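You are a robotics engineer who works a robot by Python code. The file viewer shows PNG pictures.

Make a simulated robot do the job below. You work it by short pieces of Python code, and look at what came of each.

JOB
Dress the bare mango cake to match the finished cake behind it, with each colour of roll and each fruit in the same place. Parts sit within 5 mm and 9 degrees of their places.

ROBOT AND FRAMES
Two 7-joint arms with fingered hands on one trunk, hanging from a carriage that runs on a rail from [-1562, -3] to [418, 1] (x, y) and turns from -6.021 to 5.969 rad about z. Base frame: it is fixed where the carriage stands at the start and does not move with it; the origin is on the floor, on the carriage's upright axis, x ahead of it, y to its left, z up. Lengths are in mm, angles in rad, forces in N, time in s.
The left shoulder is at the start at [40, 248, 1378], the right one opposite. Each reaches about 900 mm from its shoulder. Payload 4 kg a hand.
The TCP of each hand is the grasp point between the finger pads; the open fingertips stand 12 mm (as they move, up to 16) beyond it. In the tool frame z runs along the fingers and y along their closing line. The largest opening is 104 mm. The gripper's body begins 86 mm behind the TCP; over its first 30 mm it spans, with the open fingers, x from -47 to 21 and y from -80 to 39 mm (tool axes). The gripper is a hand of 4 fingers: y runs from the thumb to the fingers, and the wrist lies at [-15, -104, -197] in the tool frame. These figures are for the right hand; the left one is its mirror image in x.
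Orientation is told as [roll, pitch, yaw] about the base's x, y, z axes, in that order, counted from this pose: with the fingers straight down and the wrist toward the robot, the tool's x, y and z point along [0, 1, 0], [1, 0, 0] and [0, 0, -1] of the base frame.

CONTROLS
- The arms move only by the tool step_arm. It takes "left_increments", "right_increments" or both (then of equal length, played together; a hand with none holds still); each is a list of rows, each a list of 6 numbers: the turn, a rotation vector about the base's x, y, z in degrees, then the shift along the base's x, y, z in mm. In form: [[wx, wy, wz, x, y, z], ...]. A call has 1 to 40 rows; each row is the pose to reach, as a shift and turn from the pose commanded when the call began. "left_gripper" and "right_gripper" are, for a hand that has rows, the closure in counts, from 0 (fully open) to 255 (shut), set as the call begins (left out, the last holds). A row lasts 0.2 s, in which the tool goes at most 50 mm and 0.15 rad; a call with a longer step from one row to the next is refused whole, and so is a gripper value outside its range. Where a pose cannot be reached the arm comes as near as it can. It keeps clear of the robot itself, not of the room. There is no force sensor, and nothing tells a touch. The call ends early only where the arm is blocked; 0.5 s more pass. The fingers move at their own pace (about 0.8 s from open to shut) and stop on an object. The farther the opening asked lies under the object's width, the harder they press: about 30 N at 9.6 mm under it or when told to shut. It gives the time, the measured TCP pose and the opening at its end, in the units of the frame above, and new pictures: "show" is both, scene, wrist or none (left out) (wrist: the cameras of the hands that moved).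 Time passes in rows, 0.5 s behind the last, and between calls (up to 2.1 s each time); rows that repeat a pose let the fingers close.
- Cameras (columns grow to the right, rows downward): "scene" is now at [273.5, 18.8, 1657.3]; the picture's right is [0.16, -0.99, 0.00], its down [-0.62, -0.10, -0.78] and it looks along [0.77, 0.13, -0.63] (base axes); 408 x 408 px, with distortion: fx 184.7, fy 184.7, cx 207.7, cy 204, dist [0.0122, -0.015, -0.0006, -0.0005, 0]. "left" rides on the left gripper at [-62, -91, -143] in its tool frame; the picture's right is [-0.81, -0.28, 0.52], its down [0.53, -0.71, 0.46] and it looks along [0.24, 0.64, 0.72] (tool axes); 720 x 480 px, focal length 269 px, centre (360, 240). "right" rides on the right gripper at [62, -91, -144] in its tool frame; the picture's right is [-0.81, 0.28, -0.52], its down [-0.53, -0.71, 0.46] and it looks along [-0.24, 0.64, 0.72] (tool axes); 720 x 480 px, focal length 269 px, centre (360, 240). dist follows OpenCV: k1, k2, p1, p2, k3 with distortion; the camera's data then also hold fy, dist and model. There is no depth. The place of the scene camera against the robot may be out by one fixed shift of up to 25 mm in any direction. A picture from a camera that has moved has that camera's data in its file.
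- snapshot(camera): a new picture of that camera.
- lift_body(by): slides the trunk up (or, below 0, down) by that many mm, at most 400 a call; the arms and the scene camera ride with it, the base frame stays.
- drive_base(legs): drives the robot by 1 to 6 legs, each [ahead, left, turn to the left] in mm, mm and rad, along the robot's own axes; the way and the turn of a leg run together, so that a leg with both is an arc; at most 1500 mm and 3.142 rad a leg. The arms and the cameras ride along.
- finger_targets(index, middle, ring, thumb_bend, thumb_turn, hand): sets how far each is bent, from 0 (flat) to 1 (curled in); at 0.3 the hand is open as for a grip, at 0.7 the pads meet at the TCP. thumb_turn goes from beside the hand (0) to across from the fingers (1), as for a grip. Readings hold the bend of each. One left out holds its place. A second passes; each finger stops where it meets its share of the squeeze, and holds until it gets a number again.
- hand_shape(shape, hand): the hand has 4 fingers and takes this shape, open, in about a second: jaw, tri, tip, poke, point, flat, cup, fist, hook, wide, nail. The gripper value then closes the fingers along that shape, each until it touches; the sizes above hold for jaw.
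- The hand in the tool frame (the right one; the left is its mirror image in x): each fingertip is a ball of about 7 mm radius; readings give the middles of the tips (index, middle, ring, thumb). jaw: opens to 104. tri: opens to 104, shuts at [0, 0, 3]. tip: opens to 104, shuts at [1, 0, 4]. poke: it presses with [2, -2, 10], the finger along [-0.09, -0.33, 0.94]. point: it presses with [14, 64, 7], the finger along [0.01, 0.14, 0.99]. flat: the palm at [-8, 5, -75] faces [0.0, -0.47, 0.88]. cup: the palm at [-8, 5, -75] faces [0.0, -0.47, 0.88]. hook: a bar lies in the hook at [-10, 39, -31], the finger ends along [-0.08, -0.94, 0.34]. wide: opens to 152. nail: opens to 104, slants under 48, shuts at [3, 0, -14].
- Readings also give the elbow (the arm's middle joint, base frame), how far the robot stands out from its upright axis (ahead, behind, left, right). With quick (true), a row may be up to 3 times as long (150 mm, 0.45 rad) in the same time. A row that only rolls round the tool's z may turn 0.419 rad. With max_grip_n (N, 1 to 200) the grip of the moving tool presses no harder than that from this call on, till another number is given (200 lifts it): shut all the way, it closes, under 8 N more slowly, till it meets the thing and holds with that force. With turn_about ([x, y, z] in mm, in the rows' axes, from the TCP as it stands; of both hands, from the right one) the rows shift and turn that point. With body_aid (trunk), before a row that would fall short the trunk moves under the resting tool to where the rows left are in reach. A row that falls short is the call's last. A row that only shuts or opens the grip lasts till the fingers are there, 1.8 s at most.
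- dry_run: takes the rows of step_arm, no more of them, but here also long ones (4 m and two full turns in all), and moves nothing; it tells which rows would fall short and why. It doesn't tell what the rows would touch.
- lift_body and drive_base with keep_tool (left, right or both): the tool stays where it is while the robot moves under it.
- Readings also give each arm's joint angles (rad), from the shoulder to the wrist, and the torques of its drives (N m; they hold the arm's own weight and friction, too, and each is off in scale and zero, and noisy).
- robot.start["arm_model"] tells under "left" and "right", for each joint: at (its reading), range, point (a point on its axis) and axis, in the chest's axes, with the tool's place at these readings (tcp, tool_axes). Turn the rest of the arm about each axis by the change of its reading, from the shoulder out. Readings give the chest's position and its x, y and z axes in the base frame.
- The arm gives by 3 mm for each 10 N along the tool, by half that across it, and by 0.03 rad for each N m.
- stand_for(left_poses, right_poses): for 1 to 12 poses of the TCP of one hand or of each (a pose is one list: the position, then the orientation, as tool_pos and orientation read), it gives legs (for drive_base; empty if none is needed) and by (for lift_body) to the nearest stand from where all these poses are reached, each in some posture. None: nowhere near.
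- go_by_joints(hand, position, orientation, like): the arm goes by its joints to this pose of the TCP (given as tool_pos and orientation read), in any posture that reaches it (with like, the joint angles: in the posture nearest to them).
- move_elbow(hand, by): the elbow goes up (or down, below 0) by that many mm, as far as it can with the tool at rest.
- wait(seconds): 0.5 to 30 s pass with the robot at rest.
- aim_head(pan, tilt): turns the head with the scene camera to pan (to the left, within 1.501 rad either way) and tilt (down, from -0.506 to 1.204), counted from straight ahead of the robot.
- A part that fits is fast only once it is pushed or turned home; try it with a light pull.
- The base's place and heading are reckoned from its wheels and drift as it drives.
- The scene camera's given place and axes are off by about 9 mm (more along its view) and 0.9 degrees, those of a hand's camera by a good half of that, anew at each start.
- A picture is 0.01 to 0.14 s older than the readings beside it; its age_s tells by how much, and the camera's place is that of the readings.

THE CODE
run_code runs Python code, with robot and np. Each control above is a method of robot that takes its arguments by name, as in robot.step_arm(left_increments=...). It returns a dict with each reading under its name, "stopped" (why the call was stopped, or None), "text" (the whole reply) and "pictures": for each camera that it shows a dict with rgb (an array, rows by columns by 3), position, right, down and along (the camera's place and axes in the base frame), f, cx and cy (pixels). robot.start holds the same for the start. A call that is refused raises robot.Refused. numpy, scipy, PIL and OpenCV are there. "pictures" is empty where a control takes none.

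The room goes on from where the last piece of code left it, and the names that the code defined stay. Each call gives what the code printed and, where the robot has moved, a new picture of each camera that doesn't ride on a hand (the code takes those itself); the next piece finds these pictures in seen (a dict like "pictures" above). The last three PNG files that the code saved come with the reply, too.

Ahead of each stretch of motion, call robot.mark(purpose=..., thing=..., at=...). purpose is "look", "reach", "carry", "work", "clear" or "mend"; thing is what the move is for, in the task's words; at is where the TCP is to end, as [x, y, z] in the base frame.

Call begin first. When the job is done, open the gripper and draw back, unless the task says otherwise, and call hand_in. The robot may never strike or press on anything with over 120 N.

Request:
begin()

```text
The code runs in /workdir/runs/start0.
t: 0.0
left_tool_pos: [472.2, 147.2, 1179.6]
left_orientation: [-0.002, 0.0, -0.001]
left_width: 103.5
left_shape: jaw
left_bend: [0.3, 0.3, 0.3, 0.3, 0.97]
left_fingertips: [[-5.6, 57.8, 3.9], [10.6, 58.3, 3.3], [27.6, 59.0, 0.2], [-0.1, -59.2, 2.6]]
left_joint angles: [0.431, 0.192, -0.361, 2.279, 0.11, -2.007, 0.442]
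left_joint torques: [12.48, -0.21, 2.67, 5.16, -0.36, 0.5, -0.05]
left_elbow: [198.2, 300.0, 1097.5]
right_tool_pos: [564.3, -229.2, 1163.7]
right_orientation: [0.0, 0.0, 0.001]
right_width: 103.6
right_shape: jaw
right_bend: [0.3, 0.3, 0.3, 0.3, 0.97]
right_fingertips: [[6.0, 57.2, 2.8], [-11.6, 58.5, 3.9], [-27.8, 59.0, 0.2], [-0.9, -59.0, 2.4]]
right_joint angles: [0.56, 0.475, -0.312, 1.988, 0.424, -1.728, 0.456]
right_joint torques: [15.26, 3.29, 5.04, 4.77, -0.21, 0.56, -0.02]
right_elbow: [218.2, -389.3, 1144.4]
trunk travel left (down, up): [-500.0, 263.0]
robot x, y, heading: [-1.1, 0.4, 0.002]
stands out: [641.0, 94.0, 366.0, 464.0]
chest position: [-0.0, 0.2, 1378.5]
chest axes: [[1.0, 0.0, 0.0], [0.0, 1.0, 0.0], [0.0, 0.0, 1.0]]
head pan, tilt: [0.164, 0.681]
at 0 s; pictures: scene
```

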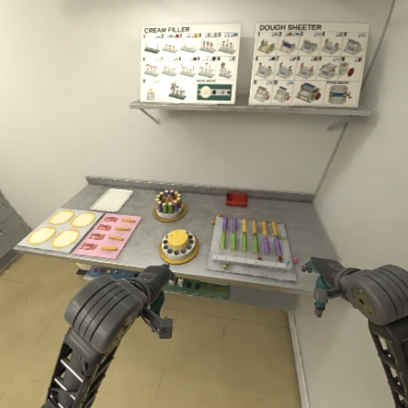

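```python
import numpy as np, cv2, json
from PIL import Image
print({k:(v if k not in('pictures',) else None) for k,v in robot.start.items() if k!='text'})
for c in ['scene','left','right']:
    r=robot.snapshot(camera=c)
    p=r['pictures'][c]
    print(c,{k:v for k,v in p.items() if k!='rgb'},p['rgb'].shape)
    im=Image.fromarray(p['rgb'])
    if c=='scene':
        im=im.resize((1224,1224),Image.LANCZOS)
    im.save(f'{c}0.png')
```

```text
{'stopped': None, 't': 0.0, 'left_tool_pos': [472.2, 147.2, 1179.6], 'left_orientation': [-0.002, 0.0, -0.001], 'left_width': 103.5, 'left_shape': 'jaw', 'left_bend': [0.3, 0.3, 0.3, 0.3, 0.97], 'left_fingertips': [[-5.6, 57.8, 3.9], [10.6, 58.3, 3.3], [27.6, 59.0, 0.2], [-0.1, -59.2, 2.6]], 'left_joint angles': [0.431, 0.192, -0.361, 2.279, 0.11, -2.007, 0.442], 'left_joint torques': [12.48, -0.21, 2.67, 5.16, -0.36, 0.5, -0.05], 'left_elbow': [198.2, 300.0, 1097.5], 'right_tool_pos': [564.3, -229.2, 1163.7], 'right_orientation': [0.0, 0.0, 0.001], 'right_width': 103.6, 'right_shape': 'jaw', 'right_bend': [0.3, 0.3, 0.3, 0.3, 0.97], 'right_fingertips': [[6.0, 57.2, 2.8], [-11.6, 58.5, 3.9], [-27.8, 59.0, 0.2], [-0.9, -59.0, 2.4]], 'right_joint angles': [0.56, 0.475, -0.312, 1.988, 0.424, -1.728, 0.456], 'right_joint torques': [15.26, 3.29, 5.04, 4.77, -0.21, 0.56, -0.02], 'right_elbow': [218.2, -389.3, 1144.4], 'trunk travel left (down, up)': [-500.0, 263.0], 'robot x, y, heading': [-1.1, 0.4, 0.002], 'stands out': [641.0, 94.0, 366.0, 464.0], 'chest position': [-0.0, 0.2, 1378.5], 'chest axes': [[1.0, 0.0, 0.0], [0.0, 1.0, 0.0], [0.0, 0.0, 1.0]], 'head pan, tilt': [0.164, 0.681], 'pictures': None, 'arm_model': {'left': {'at': [0.43179, 0.19216, -0.36111, 2.27853, 0.10996, -2.00748, 0.44192], 'range': [[-1.15192, 2.96706], [-0.40143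, 2.56563], [-2.56563, 2.56563], [0.03491, 2.51327], [-2.86234, 2.86234], [-2.00713, 2.00713], [-3.00197, 3.00197]], 'point': [[40.0, 176.5, 0.0], [40.0, 248.3, 0.0], [80.0, 266.9, -86.8], [200.3, 299.6, -279.1], [272.4, 253.5, -199.9], [368.0, 160.8, -1.4], [401.1, 160.8, -45.3]], 'axis': [[0.0, -1.0, 0.0], [0.9082, 0.0, 0.4184], [-0.4107, -0.191, 0.8915], [-0.2462, -0.9183, -0.3101], [-0.4, 0.3877, -0.8305], [-0.3416, -0.9039, -0.2575], [-0.6015, -0.0002, 0.7989]], 'slides': [False, False, False, False, False, False, False], 'tcp': [472.4, 145.8, -198.7], 'tool_axes': [[-0.0001, 1.0, 0.0002], [1.0, 0.0001, -0.0004], [-0.0004, 0.0002, -1.0]]}, 'right': {'at': [0.55955, 0.47473, -0.31154, 1.98845, 0.42481, -1.7284, 0.45571], 'range': [[-1.15192, 2.96706], [-0.40143, 2.56563], [-2.56563, 2.56563], [0.03491, 2.51327], [-2.86234, 2.86234], [-2.00713, 2.00713], [-3.00197, 3.00197]], 'point': [[40.0, -176.5, 0.0], [40.0, -248.3, 0.0], [86.0, -292.8, -73.4], [220.3, -388.2, -232.7], [313.6, -348.7, -174.9], [460.3, -244.9, -17.4], [493.4, -244.9, -61.3]], 'axis': [[0.0, -1.0, 0.0], [-0.8475, 0.0, -0.5308], [0.4721, -0.4571, -0.7538], [0.0289, -0.8466, 0.5314], [0.6138, 0.4346, 0.659], [0.3515, -0.898, 0.2648], [0.6018, 0.0, -0.7987]], 'slides': [False, False, False, False, False, False, False], 'tcp': [564.8, -229.9, -214.6], 'tool_axes': [[0.0, 1.0, 0.0], [1.0, 0.0, 0.0], [0.0, 0.0, -1.0]]}}}
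scene {'position': array([ 273.5,   18.8, 1657.3]), 'right': array([ 0.1627, -0.9867,  0.    ]), 'down': array([-0.6207, -0.1023, -0.7774]), 'along': array([ 0.767 ,  0.1265, -0.629 ]), 'f': 184.7, 'cx': 207.7, 'cy': 204.0, 'fy': 184.7, 'dist': array([ 0.0122, -0.015 , -0.0006, -0.0005,  0.    ]), 'model': 'radial', 'age_s': 0.03} (408, 408, 3)
left {'position': array([ 381.4,   83.5, 1323.9]), 'right': array([-0.2774, -0.8098, -0.5169]), 'down': array([-0.7133,  0.5341, -0.4538]), 'along': array([ 0.6436,  0.2428, -0.7258]), 'f': 268.9, 'cx': 360.0, 'cy': 240.0, 'age_s': 0.04} (480, 720, 3)
right {'position': array([ 474.4, -167.1, 1307.5]), 'right': array([ 0.2749, -0.8103,  0.5175]), 'down': array([-0.7133, -0.5328, -0.4553]), 'along': array([ 0.6447, -0.2441, -0.7245]), 'f': 268.9, 'cx': 360.0, 'cy': 240.0, 'age_s': 0.038} (480, 720, 3)
at 0 s; pictures: scene0.png, left0.png, right0.png
```

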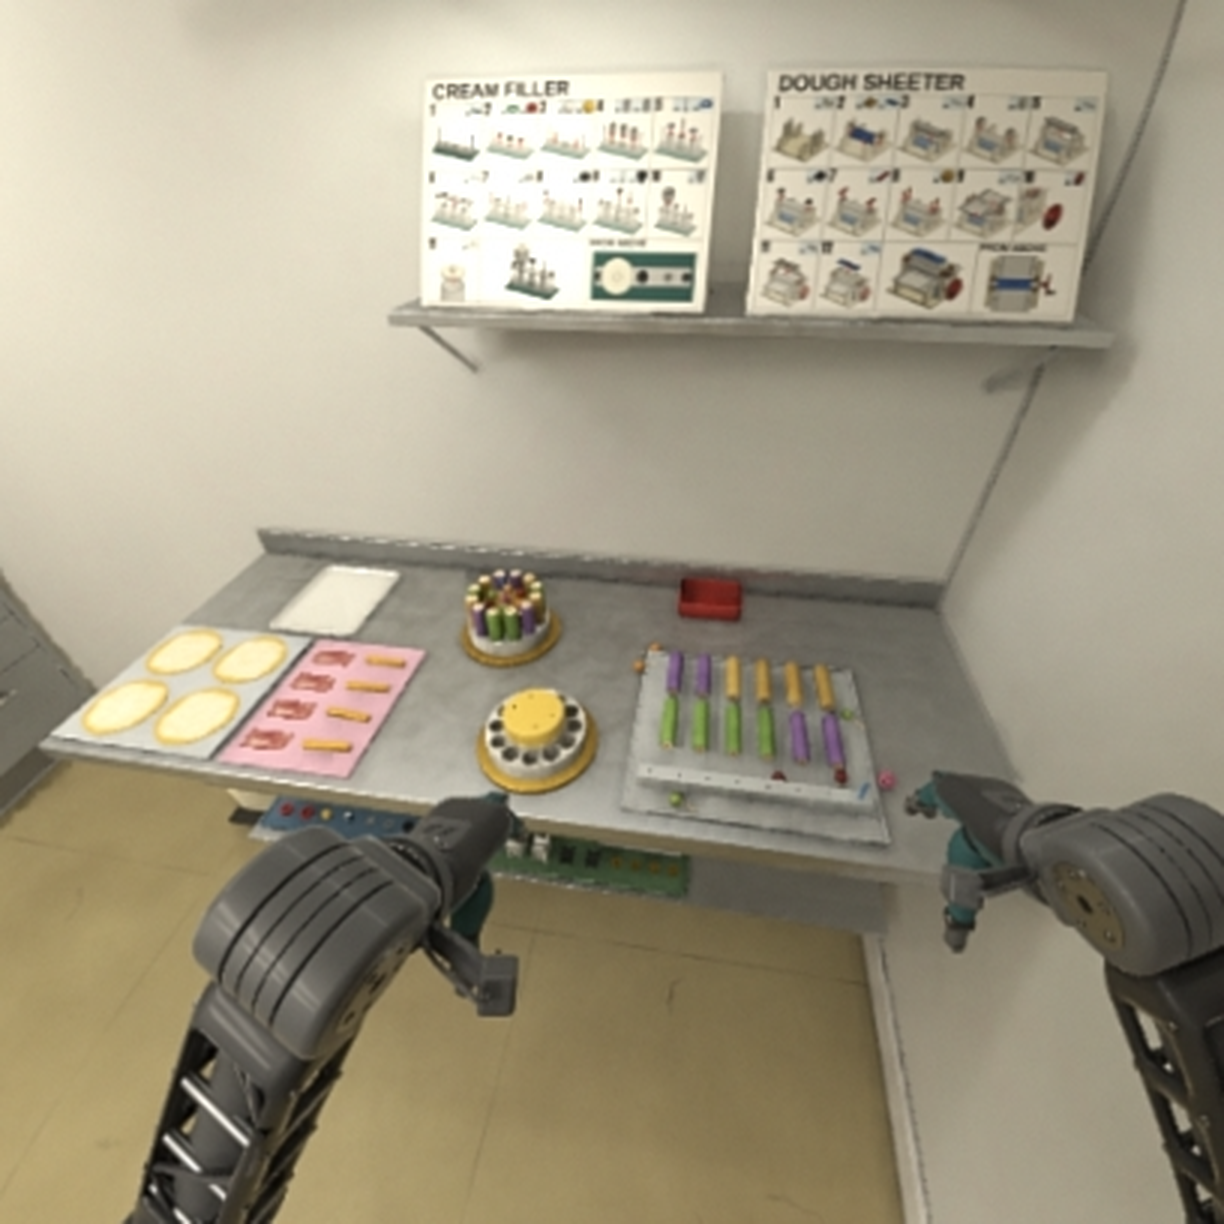

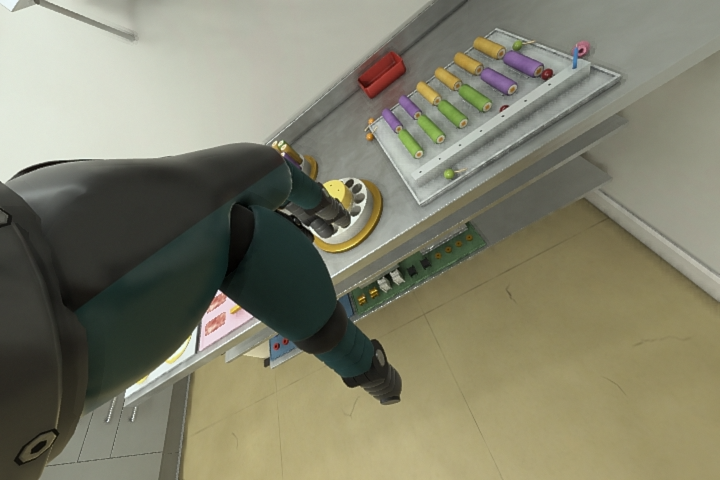

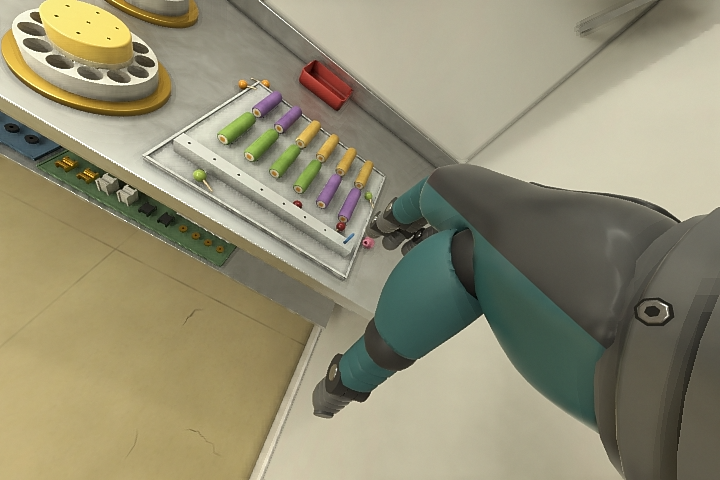

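```python
P0={}
for c in ['scene','left','right']:
    P0[c]=robot.snapshot(camera=c)['pictures'][c]
def crop(p,box,s,name):
    im=Image.fromarray(p['rgb']).crop(box)
    im=im.resize((int(im.width*s),int(im.height*s)),Image.BICUBIC); im.save(name)
crop(P0['scene'],(140,175,310,290),7,'a.png')
crop(P0['left'],(260,10,640,260),3.5,'b.png')
crop(P0['right'],(0,0,420,290),3.3,'c.png')
```

```text
at 0 s; pictures: a.png, b.png, c.png
```

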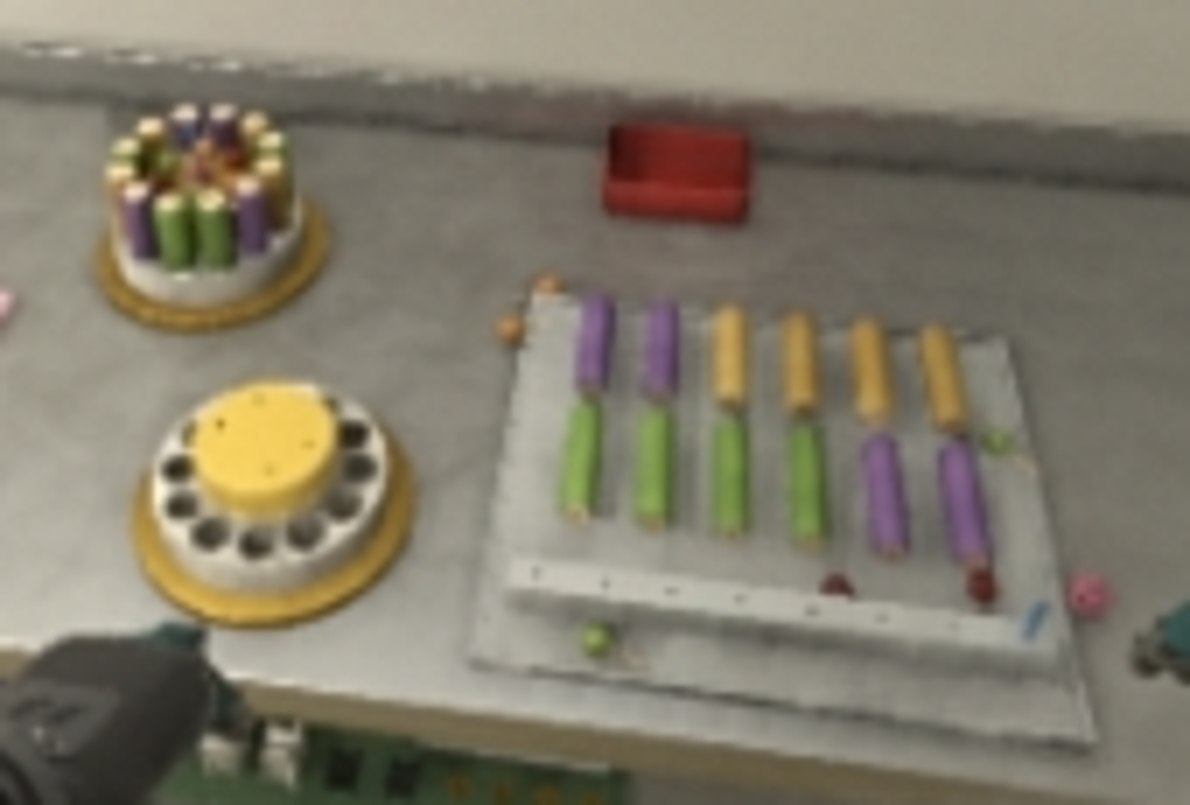

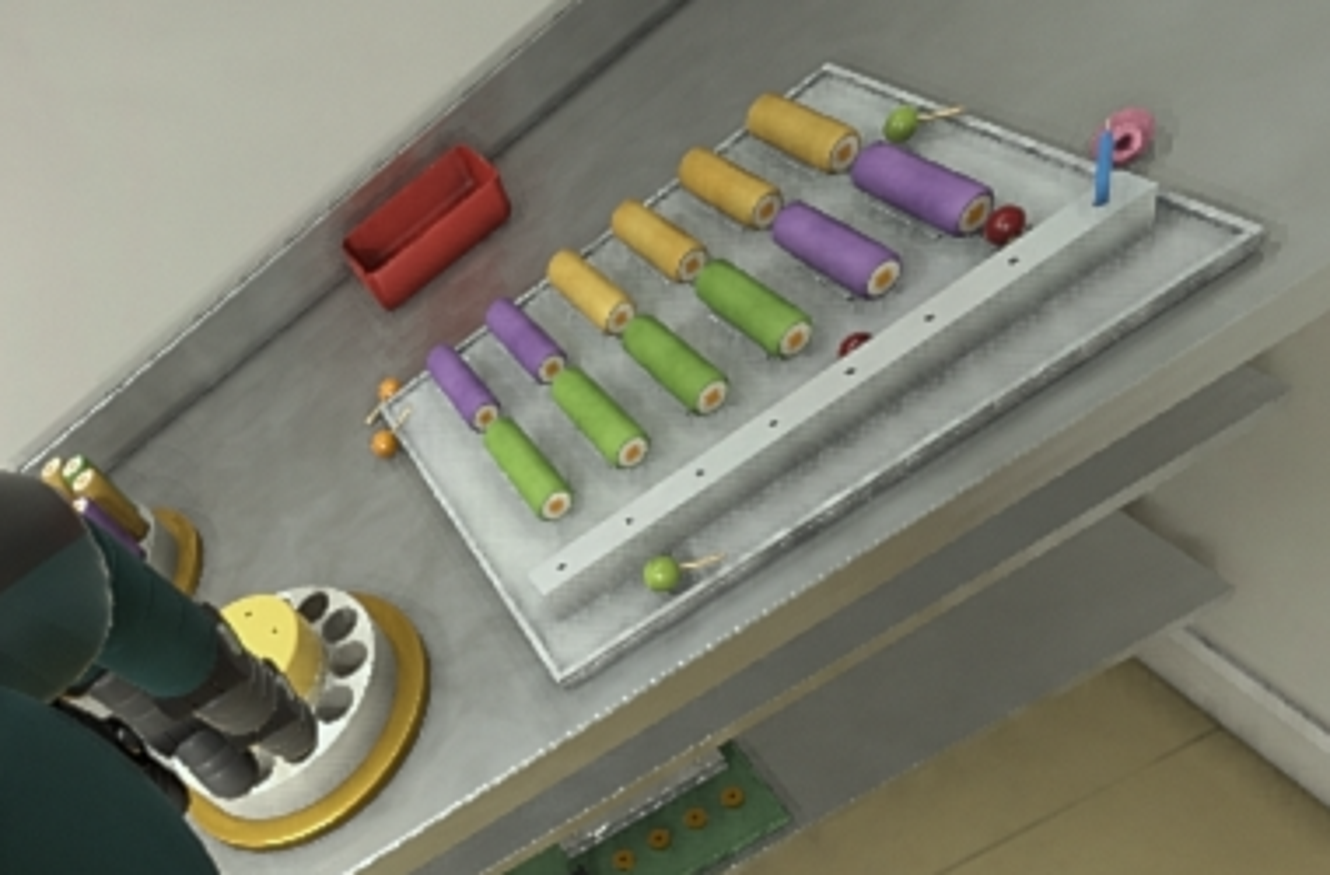

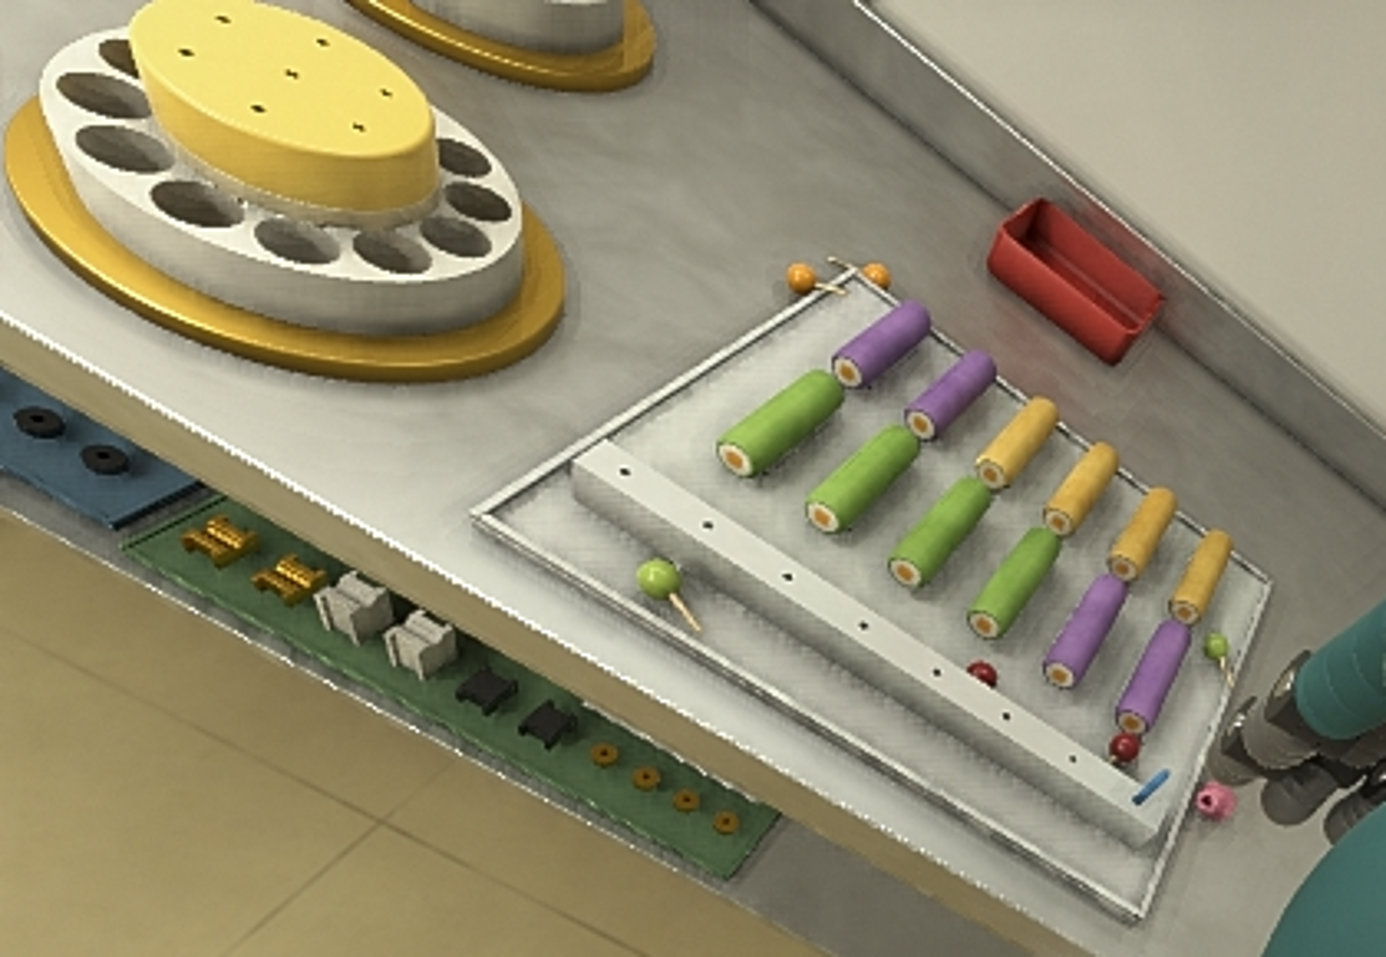

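```python
def ray(p,u,v):
    if 'dist' in p and p['dist'] is not None:
        K=np.array([[p['f'],0,p['cx']],[0,p.get('fy',p['f']),p['cy']],[0,0,1]])
        x,y=cv2.undistortPoints(np.array([[[u,v]]],float),K,np.array(p['dist'],float))[0,0]
    else:
        x,y=(u-p['cx'])/p['f'],(v-p['cy'])/p['f']
    d=np.array(p['along'])+x*np.array(p['right'])+y*np.array(p['down'])
    return np.array(p['position'],float),d/np.linalg.norm(d)
def proj(p,X):
    X=np.asarray(X,float); d=X-np.array(p['position'])
    z=d@np.array(p['along']); x=d@np.array(p['right'])/z; y=d@np.array(p['down'])/z
    if 'dist' in p and p['dist'] is not None:
        k1,k2,p1,p2,k3=p['dist']; r2=x*x+y*y; s=1+k1*r2+k2*r2*r2+k3*r2**3
        x,y=x*s+2*p1*x*y+p2*(r2+2*x*x), y*s+p1*(r2+2*y*y)+2*p2*x*y
    return np.stack([p['cx']+p['f']*x,p['cy']+p.get('fy',p['f'])*y],-1)
def tri(obs):
    A=np.zeros((3,3));b=np.zeros(3);rs=[]
    for p,u,v in obs:
        o,d=ray(p,u,v);M=np.eye(3)-np.outer(d,d);A+=M;b+=M@o;rs.append((o,M))
    X=np.linalg.solve(A,b)
    return X,[round(float(np.linalg.norm(M@(X-o))),1) for o,M in rs]
def onz(p,u,v,z):
    o,d=ray(p,u,v);return o+d*(z-o[2])/d[2]
np.set_printoptions(precision=1,suppress=True)
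S=lambda x,y:(P0['scene'],140+x/7-.5,175+y/7-.5)
L=lambda x,y:(P0['left'],260+x/3.5-.5,10+y/3.5-.5)
R=lambda x,y:(P0['right'],x/3.3-.5,y/3.3-.5)
pts={'tray_nl':[S(470,660),L(563,680),R(474,516)],
'tray_nr':[S(1095,742),L(1262,232),R(1140,917)],
'tray_fr':[S(1005,340),L(828,65),R(1270,578)],
'tray_fl':[S(530,293),L(381,403),R(855,268)],
'g1':[S(597,638),L(661,573),R(659,578)],
'g2':[S(997,440),L(901,124),R(1216,646)],
'o1':[S(510,328),L(384,444),R(801,278)],
'o2':[S(547,285),L(389,389),R(876,276)],
'r2':[S(981,585),L(1005,224),R(1124,746)],
'pink':[S(1089,594),L(1127,138),R(1216,801)],
'hole1':[S(537,572),L(561,567),R(625,471)],
'hole7':[L(1013,261),R(1073,759)],
'gr1end':[S(577,515),L(556,504),R(736,459)],
'pu6end':[L(975,212),R(1131,720)],
'cakehole':[S(308,443),L(275,630),R(358,127)],
}
for k,o in pts.items(): print(k,*tri(o), 'LR',tri([x for x in o if x[0] is not P0['scene']]))
```

```text
tray_nl [752.8  86.6 881.9] [16.6, 12.9, 7.3] LR (array([749.4,  76. , 891.8]), [5.5, 5.5])
tray_nr [ 735.  -293.6  909. ] [7.9, 1.4, 6.8] LR (array([ 740.5, -302.6,  901. ]), [2.0, 2.0])
tray_fr [1076.8 -294.1  910.1] [13.2, 6.6, 9.1] LR (array([1069.4, -298.4,  912.3]), [4.3, 4.3])
tray_fl [1099.4   86.6  894.3] [21.9, 15.9, 12.2] LR (array([1088.3,   73.2,  903.3]), [8.4, 8.4])
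g1 [770.9   6.2 895.2] [14.0, 10.2, 7.8] LR (array([768.3,  -1.5, 901.1]), [5.3, 5.3])
g2 [ 964.7 -272.2  913. ] [13.4, 5.7, 10.1] LR (array([ 963.9, -279.2,  911.4]), [4.6, 4.6])
o1 [1058.1  101.2  889. ] [18.8, 14.6, 10.6] LR (array([1046.1,   88.7,  899. ]), [7.9, 7.9])
o2 [1111.9   74.5  892.6] [20.5, 15.5, 12.3] LR (array([1098.4,   61.7,  902.3]), [8.9, 8.9])
r2 [ 832.9 -242.1  914.5] [12.1, 4.3, 9.3] LR (array([ 835.8, -250.3,  910.2]), [3.7, 3.7])
pink [ 836.7 -310.6  913.8] [10.8, 2.7, 8.6] LR (array([ 841.7, -320.3,  906.5]), [2.7, 2.7])
hole1 [806.6  50.3 909. ] [15.1, 11.5, 7.9] LR (array([802.6,  41.3, 916.4]), [5.7, 5.7])
hole7 [ 794.6 -224.3  923.3] [3.7, 3.7] LR (array([ 794.6, -224.3,  923.3]), [3.7, 3.7])
gr1end [866.6  28.  899.4] [15.8, 11.7, 9.1] LR (array([863.5,  19.2, 905.2]), [6.5, 6.5])
pu6end [ 853.5 -246.5  914.1] [3.7, 3.7] LR (array([ 853.5, -246.5,  914.1]), [3.7, 3.7])
cakehole [861.6 221.1 950.7] [17.1, 15.4, 8.1] LR (array([852.9, 205.9, 961.9]), [7.7, 7.7])
at 0 s; pictures: none, as the robot has not moved
```

```python
s=P0['scene']
for n,(u,v) in {'corner':(940,605),'right edge':(1020,780),'back left':(265,555),'front left':(42,745),'front mid':(700,835),'fin cake':(511,632),'bare':(537,745),'redbox':(710,618)}.items():
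    print(n,onz(s,u/3-.5,v/3-.5,890))
print('floor wall',onz(s,880/3,1000/3,0),onz(s,920/3,1220/3,0))
r=P0['right']
print(onz(r,455,168,890))
print(tri([(s,1035/3,370/3),(r,580,30)]))
for u,v in [(390,318),(1112,340),(440,285)]:
    o,d=ray(s,u/3,v/3); print(o+d*(1200-o[0])/d[0],o+d*(1400-o[0])/d[0])
```

```text
corner [1353.6 -519.1  890. ]
right edge [ 893. -522.  890.]
back left [1292.5 1105.6  890. ]
front left [ 693.8 1096.4  890. ]
front mid [715.5 -20.9 890. ]
fin cake [1108.7  399.8  890. ]
bare [833.9 262.2 890. ]
redbox [1224.   -13.1  890. ]
floor wall [ 848.9 -550.3    0. ] [ 451.5 -564.6    0. ]
[1402.2 -552.7  890. ]
(array([1446.2, -525.4, 1355.3]), [24.9, 24.9])
[1200.   554.7 1460.5] [1400.   670.4 1418. ]
[1200.  -512.3 1469.6] [1400.  -627.  1429.1]
[1200.   458.1 1509.5] [1400.   553.  1477.6]
at 0 s; pictures: none, as the robot has not moved
```

```python
from scipy.spatial.transform import Rotation as Rot
import pickle
R0=np.array([[0,1,0],[1,0,0],[0,0,-1.]]).T
def Rof(o): return Rot.from_euler('xyz',o).as_matrix()@R0
def ori(Rm): return Rot.from_matrix(Rm@R0.T).as_euler('xyz')
LOG=[]
def snap(c,tag=''):
    r=robot.snapshot(camera=c); p=dict(r['pictures'][c]); p['cam']=c; p['tag']=tag; p['id']=len(LOG)
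    p['rd']={k:v for k,v in r.items() if k not in('pictures','text')}
    LOG.append(p); return p
for c in ['scene','left','right']: p=snap(c,'start')
print(p['rd'].keys())
robot.mark(purpose='reach',thing='rolls and fruit on the tray',at=[954,-229,1164])
r=robot.drive_base(legs=[[390,0,0]])
print(r['text'])
for c in ['scene','left','right']:
    p=snap(c,'driven'); im=Image.fromarray(p['rgb'])
    im=im.resize((1224,1224) if c=='scene' else (1440,960),Image.BICUBIC); im.save(f'{c}1.png')
```

```text
dict_keys(['stopped', 'taken'])
t: 2.8
left_tool_pos: [861.1, 147.2, 1178.4]
left_orientation: [-0.002, 0.0, -0.001]
left_width: 103.5
left_shape: jaw
left_bend: [0.3, 0.3, 0.3, 0.3, 0.97]
left_fingertips: [[-5.6, 57.8, 3.9], [10.6, 58.3, 3.3], [27.6, 59.0, 0.2], [-0.1, -59.2, 2.6]]
left_joint angles: [0.431, 0.192, -0.361, 2.279, 0.11, -2.007, 0.442]
left_joint torques: [12.52, -0.12, 2.41, 5.4, -0.19, 0.44, -0.02]
left_elbow: [589.6, 301.5, 1100.3]
right_tool_pos: [954.6, -229.5, 1162.8]
right_orientation: [0.0, 0.0, 0.001]
right_width: 103.6
right_shape: jaw
right_bend: [0.3, 0.3, 0.3, 0.3, 0.97]
right_fingertips: [[6.0, 57.2, 2.8], [-11.6, 58.5, 3.9], [-27.8, 59.0, 0.2], [-0.9, -59.0, 2.4]]
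right_joint angles: [0.56, 0.475, -0.312, 1.988, 0.424, -1.728, 0.456]
right_joint torques: [15.43, 3.43, 5.04, 4.33, -0.27, 0.57, 0.03]
right_elbow: [611.2, -385.8, 1142.7]
trunk travel left (down, up): [-500.0, 263.0]
robot x, y, heading: [394.7, -1.3, -0.001]
stands out: [641.0, 94.0, 366.0, 464.0]
chest position: [388.9, 0.3, 1377.7]
chest axes: [[1.0, 0.0001, 0.0], [-0.0001, 1.0, 0.0002], [0.0, -0.0002, 1.0]]
head pan, tilt: [0.164, 0.681]
at 3 s; pictures: scene, scene1.png, left1.png, right1.png
```

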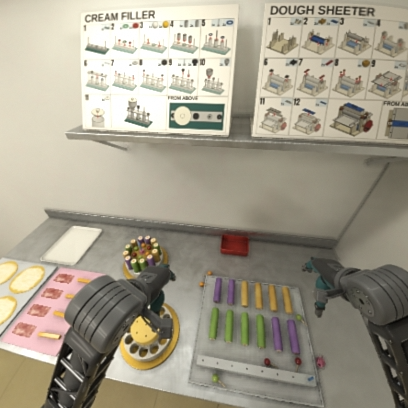

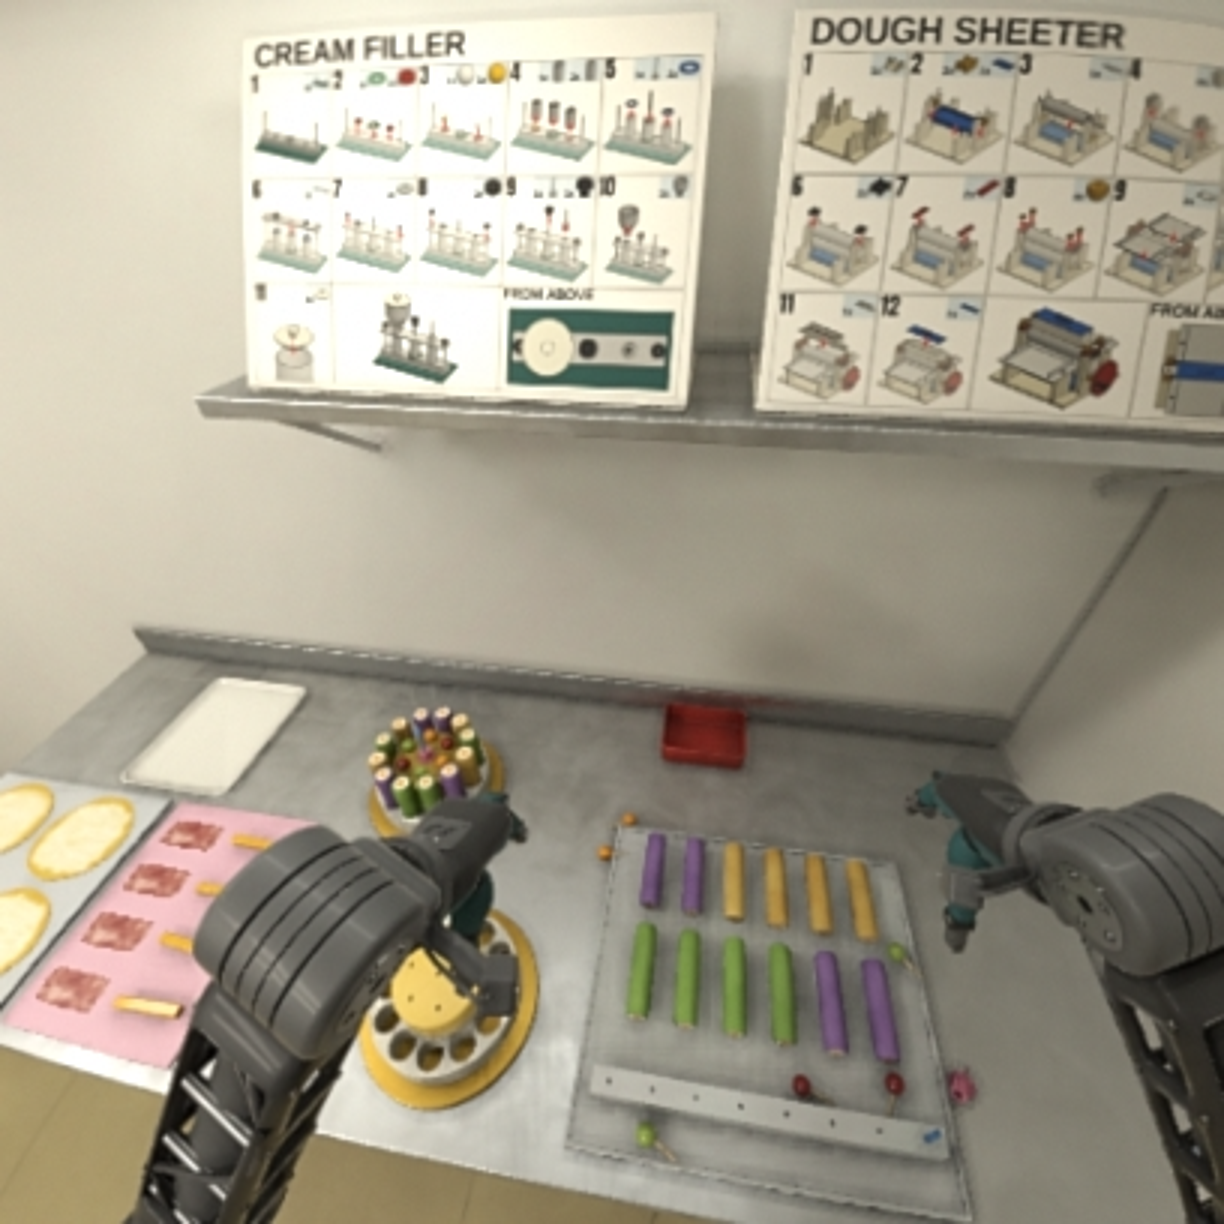

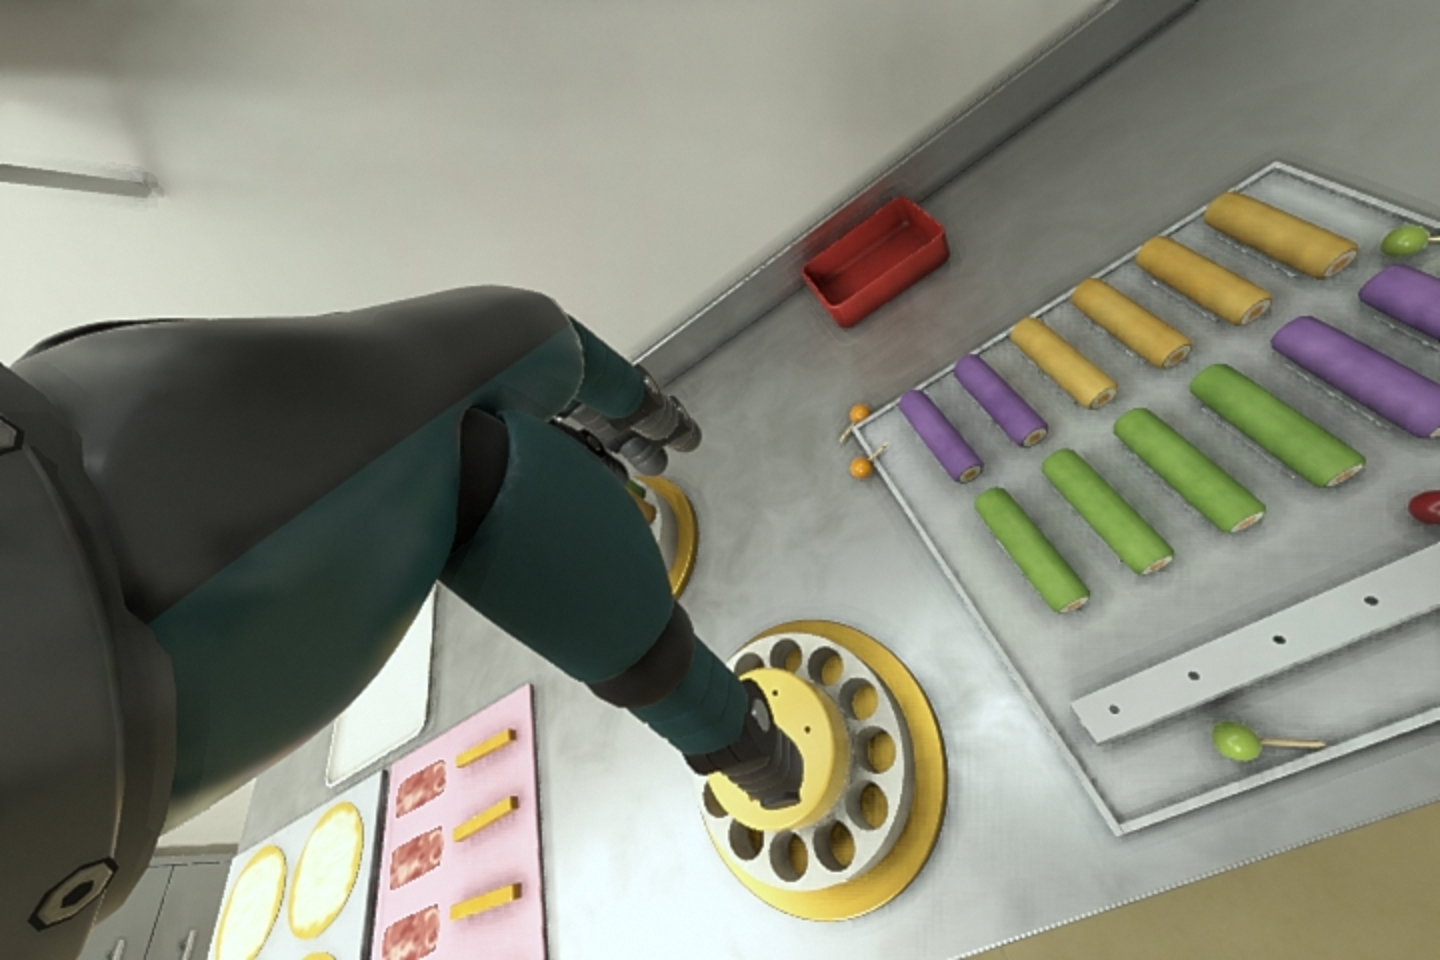

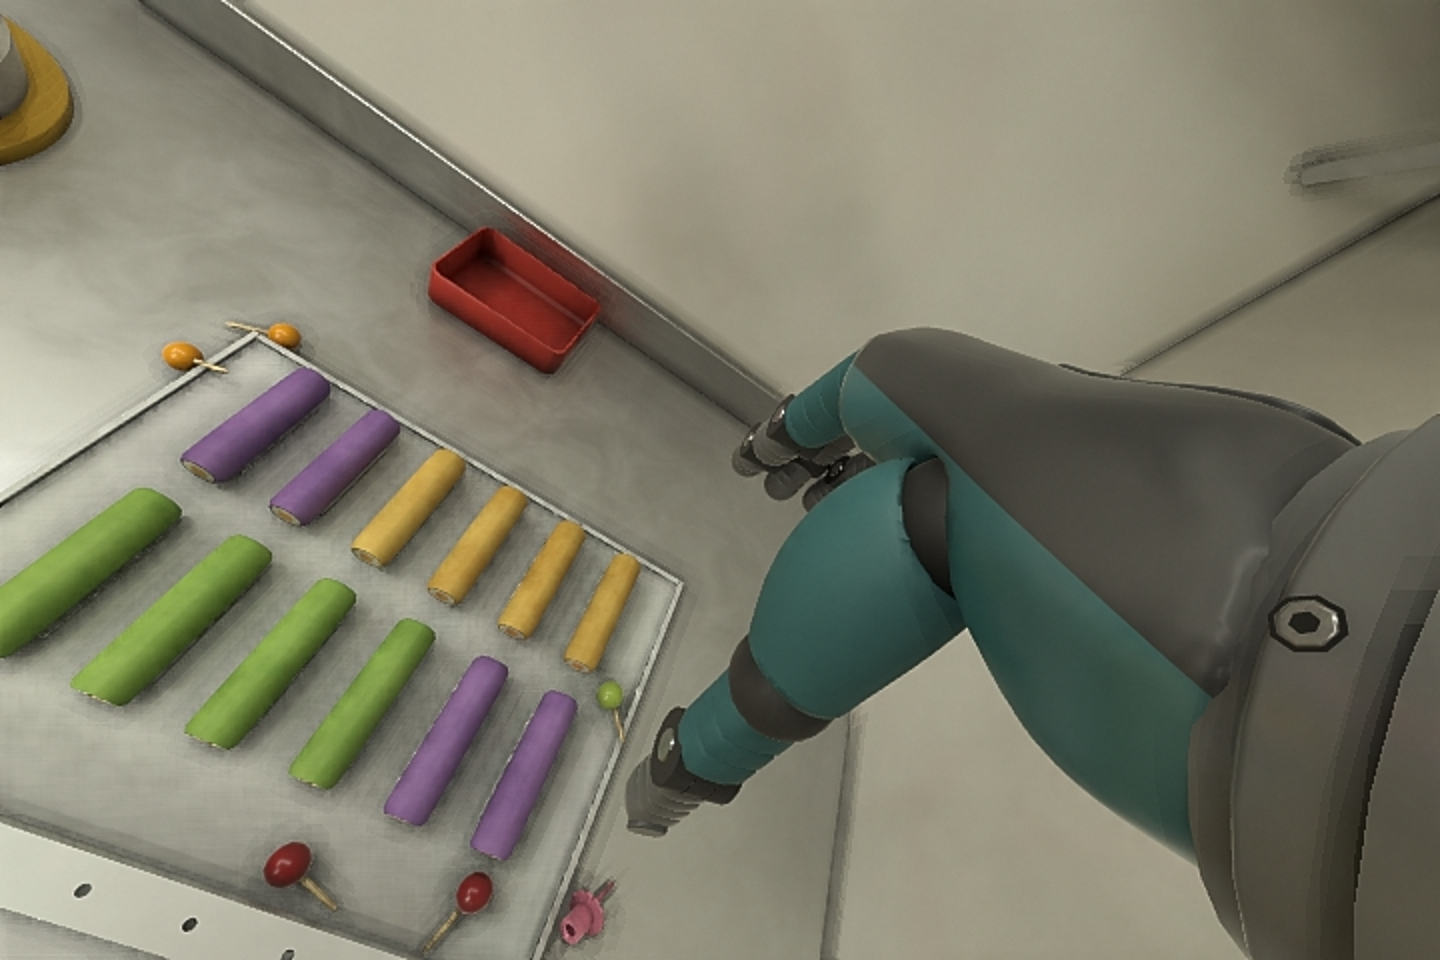

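```python
from scipy.optimize import least_squares
AM=robot.start['arm_model']
RD=dict(r)
def upd(r):
    global RD
    RD={k:v for k,v in r.items() if k not in('pictures',)}
    return r
def fk(h,q,chest=None,cax=None,full=False):
    m=AM[h]; T=np.eye(4); pts=[]
    for i in range(7):
        p=np.array(m['point'][i]);a=np.array(m['axis'][i]);a=a/np.linalg.norm(a)
        pts.append(T[:3,:3]@p+T[:3,3])
        Rm=Rot.from_rotvec(a*(q[i]-m['at'][i])).as_matrix()
        Ti=np.eye(4);Ti[:3,:3]=Rm;Ti[:3,3]=p-Rm@p;T=T@Ti
    c=np.array(RD['chest position'] if chest is None else chest); A=np.array(RD['chest axes']).T if cax is None else cax
    pos=c+A@(T[:3,:3]@np.array(m['tcp'])+T[:3,3]); Rm=A@T[:3,:3]@np.array(m['tool_axes']).T
    if full: return pos,Rm,[c+A@p for p in pts]
    return pos,Rm
def ik(h,pos,Rm,q0,chest=None,cax=None,w=0.02,wmid=0.0):
    rg=np.array(AM[h]['range']);q0=np.clip(q0,rg[:,0]+1e-3,rg[:,1]-1e-3);mid=rg.mean(1);hw=(rg[:,1]-rg[:,0])/2
    def f(q):
        p,Rq=fk(h,q,chest,cax)
        return np.r_[(p-pos)/100,Rot.from_matrix(Rq@Rm.T).as_rotvec()*2,w*(q-q0),wmid*((q-mid)/hw)**3]
    s=least_squares(f,q0,bounds=(rg[:,0],rg[:,1]),max_nfev=60)
    p,Rq,pts=fk(h,s.x,chest,cax,True)
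    return s.x,np.linalg.norm(p-pos),np.degrees(np.linalg.norm(Rot.from_matrix(Rq@Rm.T).as_rotvec())),pts
for h in('left','right'):
    print(fk(h,RD[h+'_joint angles'])[0],RD[h+'_tool_pos'])
def az(a): a=np.radians(a);return np.array([np.cos(a),np.sin(a),0])
Z=np.array([0,0,1.])
def Rpick(h,a,tilt):
    # fingers lean toward azimuth a by tilt from straight down, camera side up
    t=np.radians(tilt);z=np.sin(t)*az(a)-np.cos(t)*Z;c=np.cos(t)*az(a)+np.sin(t)*Z
    x=c if h=='right' else -c
    return np.c_[x,np.cross(z,x),z]
def Rplace(h,a,tilt):
    # fingers lean toward azimuth a by tilt from straight down, camera side down
    return Rpick(h,a+180,-tilt)
def slerp(Ra,Rb,s): return Rot.from_rotvec(Rot.from_matrix(Rb@Ra.T).as_rotvec()*s).as_matrix()@Ra
def simpath(h,q,poses,chest=None,cax=None,n=8,wmid=0.03):
    out=[];p0,Ra=fk(h,q,chest,cax)
    for p1,Rb in poses:
        worst=0
        for s in np.linspace(0,1,n+1)[1:]:
            q,e,ea,pts=ik(h,p0+(np.array(p1)-p0)*s,slerp(Ra,Rb,s),q,chest,cax,wmid=wmid);worst=max(worst,e+ea)
        out.append((q,worst,pts));p0,Ra=np.array(p1,float),Rb
    return out
np.set_printoptions(precision=2,suppress=True,linewidth=160)
for dz in (0,-120):
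    ch=np.array(RD['chest position'])+[0,0,dz]
    print('dz',dz)
    poses=[([870,20,910],Rpick('right',0,45)),([990,20,910],Rpick('right',0,45)),([990,-245,910],Rpick('right',0,45)),([870,-245,910],Rpick('right',0,45)),([860,0,1080],Rplace('right',-90,45)),([850,240,1000],Rplace('right',-45,45)),([920,300,1000],Rplace('right',-45,45)),([850,240,1000],Rplace('right',0,45)),([920,300,1000],Rplace('right',0,45)),([850,240,1000],Rplace('right',45,45)),([920,240,1000],Rplace('right',90,45))]
    for (q,wst,pts),ps in zip(simpath('right',np.array(RD['right_joint angles']),poses,ch),poses):
        print(ps[0],q,round(wst,1),'elb',pts[3].round())
```

```text
[ 861.2  146.1 1178.9] [861.1, 147.2, 1178.4]
[ 954.  -229.7 1163.1] [954.6, -229.5, 1162.8]
dz 0
[870, 20, 910] [ 0.15 -0.25 -0.84  1.27 -1.02 -1.66  2.68] 0.1 elb [ 495. -145. 1076.]
[990, 20, 910] [ 0.59 -0.31 -0.92  0.77 -0.66 -1.55  2.82] 0.1 elb [ 612. -127. 1137.]
[990, -245, 910] [ 0.17  0.09 -0.39  1.47 -0.79 -1.27  2.36] 0.0 elb [ 510. -265. 1063.]
[870, -245, 910] [-0.21  0.09 -0.36  1.84 -0.91 -1.28  2.34] 0.0 elb [ 391. -267. 1054.]
[860, 0, 1080] [ 0.37 -0.29 -0.85  1.58 -0.95 -1.91  0.21] 0.1 elb [ 557. -133. 1101.]
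[850, 240, 1000] [ 0.83 -0.4  -1.55  1.1  -0.15 -1.47  0.52] 1.0 elb [ 640.  -93. 1184.]
[920, 300, 1000] [ 0.96 -0.4  -1.57  0.96 -0.02 -1.17  0.55] 44.3 elb [ 663.  -93. 1213.]
[850, 240, 1000] [ 0.84 -0.01 -1.5   1.52  0.11 -0.89 -0.09] 29.1 elb [ 671. -214. 1162.]
[920, 300, 1000] [ 0.94 -0.26 -1.48  1.05  0.25 -0.68 -0.19] 0.1 elb [ 677. -135. 1200.]
[850, 240, 1000] [ 0.91  0.09 -1.39  1.36  1.43 -0.66 -1.68] 0.0 elb [ 690. -246. 1183.]
[920, 240, 1000] [ 1.18 -0.4  -1.46  0.22  2.17 -1.41 -2.94] 31.8 elb [ 696.  -93. 1273.]
dz -120
[870, 20, 910] [ 0.14 -0.29 -0.83  1.58 -1.1  -1.82  2.38] 0.1 elb [ 493. -134.  959.]
[990, 20, 910] [ 0.56 -0.27 -0.83  1.18 -0.75 -1.77  2.52] 0.1 elb [ 609. -140. 1008.]
[990, -245, 910] [ 0.2   0.07 -0.34  1.76 -0.74 -1.48  2.09] 0.0 elb [ 521. -259.  945.]
[870, -245, 910] [-0.17  0.06 -0.35  2.14 -0.87 -1.49  2.05] 0.0 elb [ 404. -256.  933.]
[860, 0, 1080] [ 0.48 -0.4  -0.79  1.7  -1.05 -2.01 -0.06] 6.5 elb [ 582. -101. 1010.]
[850, 240, 1000] [ 1.05 -0.4  -1.47  1.3   0.04 -1.67  0.44] 3.0 elb [ 679.  -94. 1117.]
[920, 300, 1000] [ 1.25 -0.4  -1.57  1.11  0.27 -1.34  0.53] 36.3 elb [ 701.  -93. 1166.]
[850, 240, 1000] [ 1.16 -0.   -1.52  1.69  0.37 -1.06  0.  ] 21.6 elb [ 727. -217. 1129.]
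[920, 300, 1000] [ 1.2  -0.21 -1.49  1.26  0.49 -0.87 -0.15] 0.0 elb [ 720. -150. 1149.]
[850, 240, 1000] [ 1.12  0.13 -1.36  1.54  1.43 -0.76 -1.42] 0.0 elb [ 725. -260. 1121.]
[920, 240, 1000] [ 1.37 -0.4  -1.41  0.26  2.24 -1.56 -2.79] 15.0 elb [ 711.  -93. 1204.]
at 3 s; pictures: none, as the robot has not moved
```

```python
def pose(h): return np.array(RD[h+'_tool_pos'],float),Rof(RD[h+'_orientation'])
CMD={h:pose(h) for h in('left','right')}
def snap(c,tag=''):
    r=robot.snapshot(camera=c); p=dict(r['pictures'][c]); p['cam']=c; p['tag']=tag; p['id']=len(LOG)
    p['rd']=dict(RD); LOG.append(p); return p
for p in LOG[:3]: p['rd']=dict(robot.start)
for p in LOG[3:6]: p['rd']=dict(RD)
def mkpath(h,wps,v=42,w=0.13,n=None,ease=True):
    # smooth path through waypoints (pos,R) from the commanded pose
    P=[CMD[h]]+[(np.array(p,float),Rm) for p,Rm in wps]
    seg=[max(np.linalg.norm(b[0]-a[0])/v,np.linalg.norm(Rot.from_matrix(b[1]@a[1].T).as_rotvec())/w,1e-3) for a,b in zip(P[:-1],P[1:])]
    cs=np.r_[0,np.cumsum(seg)];T=cs[-1]
    if n is None: n=int(np.ceil(T+(1.5 if ease and T>1 else 0)))
    n=max(n,1)
    wt=np.ones(n)
    if ease and n>=4: wt[0]=wt[-1]=0.45; wt[-2]=0.8; wt[1]=0.8
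    elif ease and n==3: wt[0]=wt[-1]=0.6
    ss=np.cumsum(wt)/wt.sum()*T;out=[]
    for s in ss:
        i=min(np.searchsorted(cs,s-1e-9)-1,len(seg)-1);i=max(i,0);u=(s-cs[i])/seg[i]
        out.append((P[i][0]+(P[i+1][0]-P[i][0])*u,slerp(P[i][1],P[i+1][1],u)))
    return out
def torows(h,path):
    p0,Ra=CMD[h]
    return [[*np.degrees(Rot.from_matrix(Rm@Ra.T).as_rotvec()).round(3).tolist(),*(p-p0).round(2).tolist()] for p,Rm in path]
def status(h):
    p,Rm=pose(h);e=p-CMD[h][0];ea=np.degrees(Rot.from_matrix(Rm@CMD[h][1].T).as_rotvec())
    print(h,'pos',p,'err',e,'angerr',ea,'w',RD[h+'_width'],'q',RD[h+'_joint angles'],'elb',RD[h+'_elbow'])
def play(paths,grip={},quiet=False,**kw):
    n=max(len(p) for p in paths.values())
    paths={h:list(p)+[p[-1]]*(n-len(p)) for h,p in paths.items()}
    for k in range(0,n,40):
        a=dict(kw)
        for h,p in paths.items():
            a[h+'_increments']=torows(h,p[k:k+40])
            if h in grip: a[h+'_gripper']=int(grip[h])
        r=upd(robot.step_arm(**a))
        for h,p in paths.items(): CMD[h]=p[k:k+40][-1]
        if r['stopped']:
            print('STOPPED',r['stopped']);print(r['text'])
            for h in paths: status(h); CMD[h]=pose(h)
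            return False
    if not quiet:
        for h in paths: status(h)
    return True
def dry(h,path):
    r=robot.dry_run(**{h+'_increments':torows(h,path)}); return r['text']
def show(p,name,box=None,s=2):
    im=Image.fromarray(p['rgb'])
    if box: im=im.crop(box)
    im.resize((int(im.width*s),int(im.height*s)),Image.BICUBIC).save(name)
pa=mkpath('left',[([850,370,1110],R0)])
print(dry('left',pa+[(np.array([1075,520,1100.]),R0)]))
```

```text
every row is in reach
left fingertips at the last pose, as now bent (base frame): [[1134.0, 514.0, 1098.0], [1135.0, 531.0, 1097.0], [1136.0, 548.0, 1101.0], [1017.0, 520.0, 1099.0]]
at 3 s; pictures: scene
```

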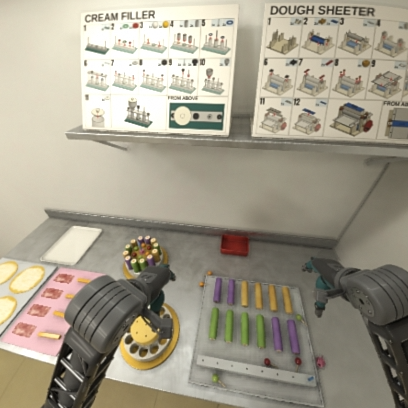

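```python
robot.mark(purpose='look',thing='bare cake and finished cake',at=[1075,520,1090])
play({'left':mkpath('left',[([880,360,1085],R0)])})
p=snap('left','barelook'); show(p,'a.png'); 
p=snap('scene','barelook'); show(p,'b.png',(100,215,340,408),5)
```

```text
left pos [ 880.1  359.8 1087.3] err [ 0.1 -0.2  2.3] angerr [-0.23  0.   -0.06] w 103.5 q [0.065, 0.489, 0.166, 2.136, 0.499, -1.564, 0.129] elb [475.6, 402.8, 1096.4]
at 5 s; pictures: scene, a.png, b.png
```

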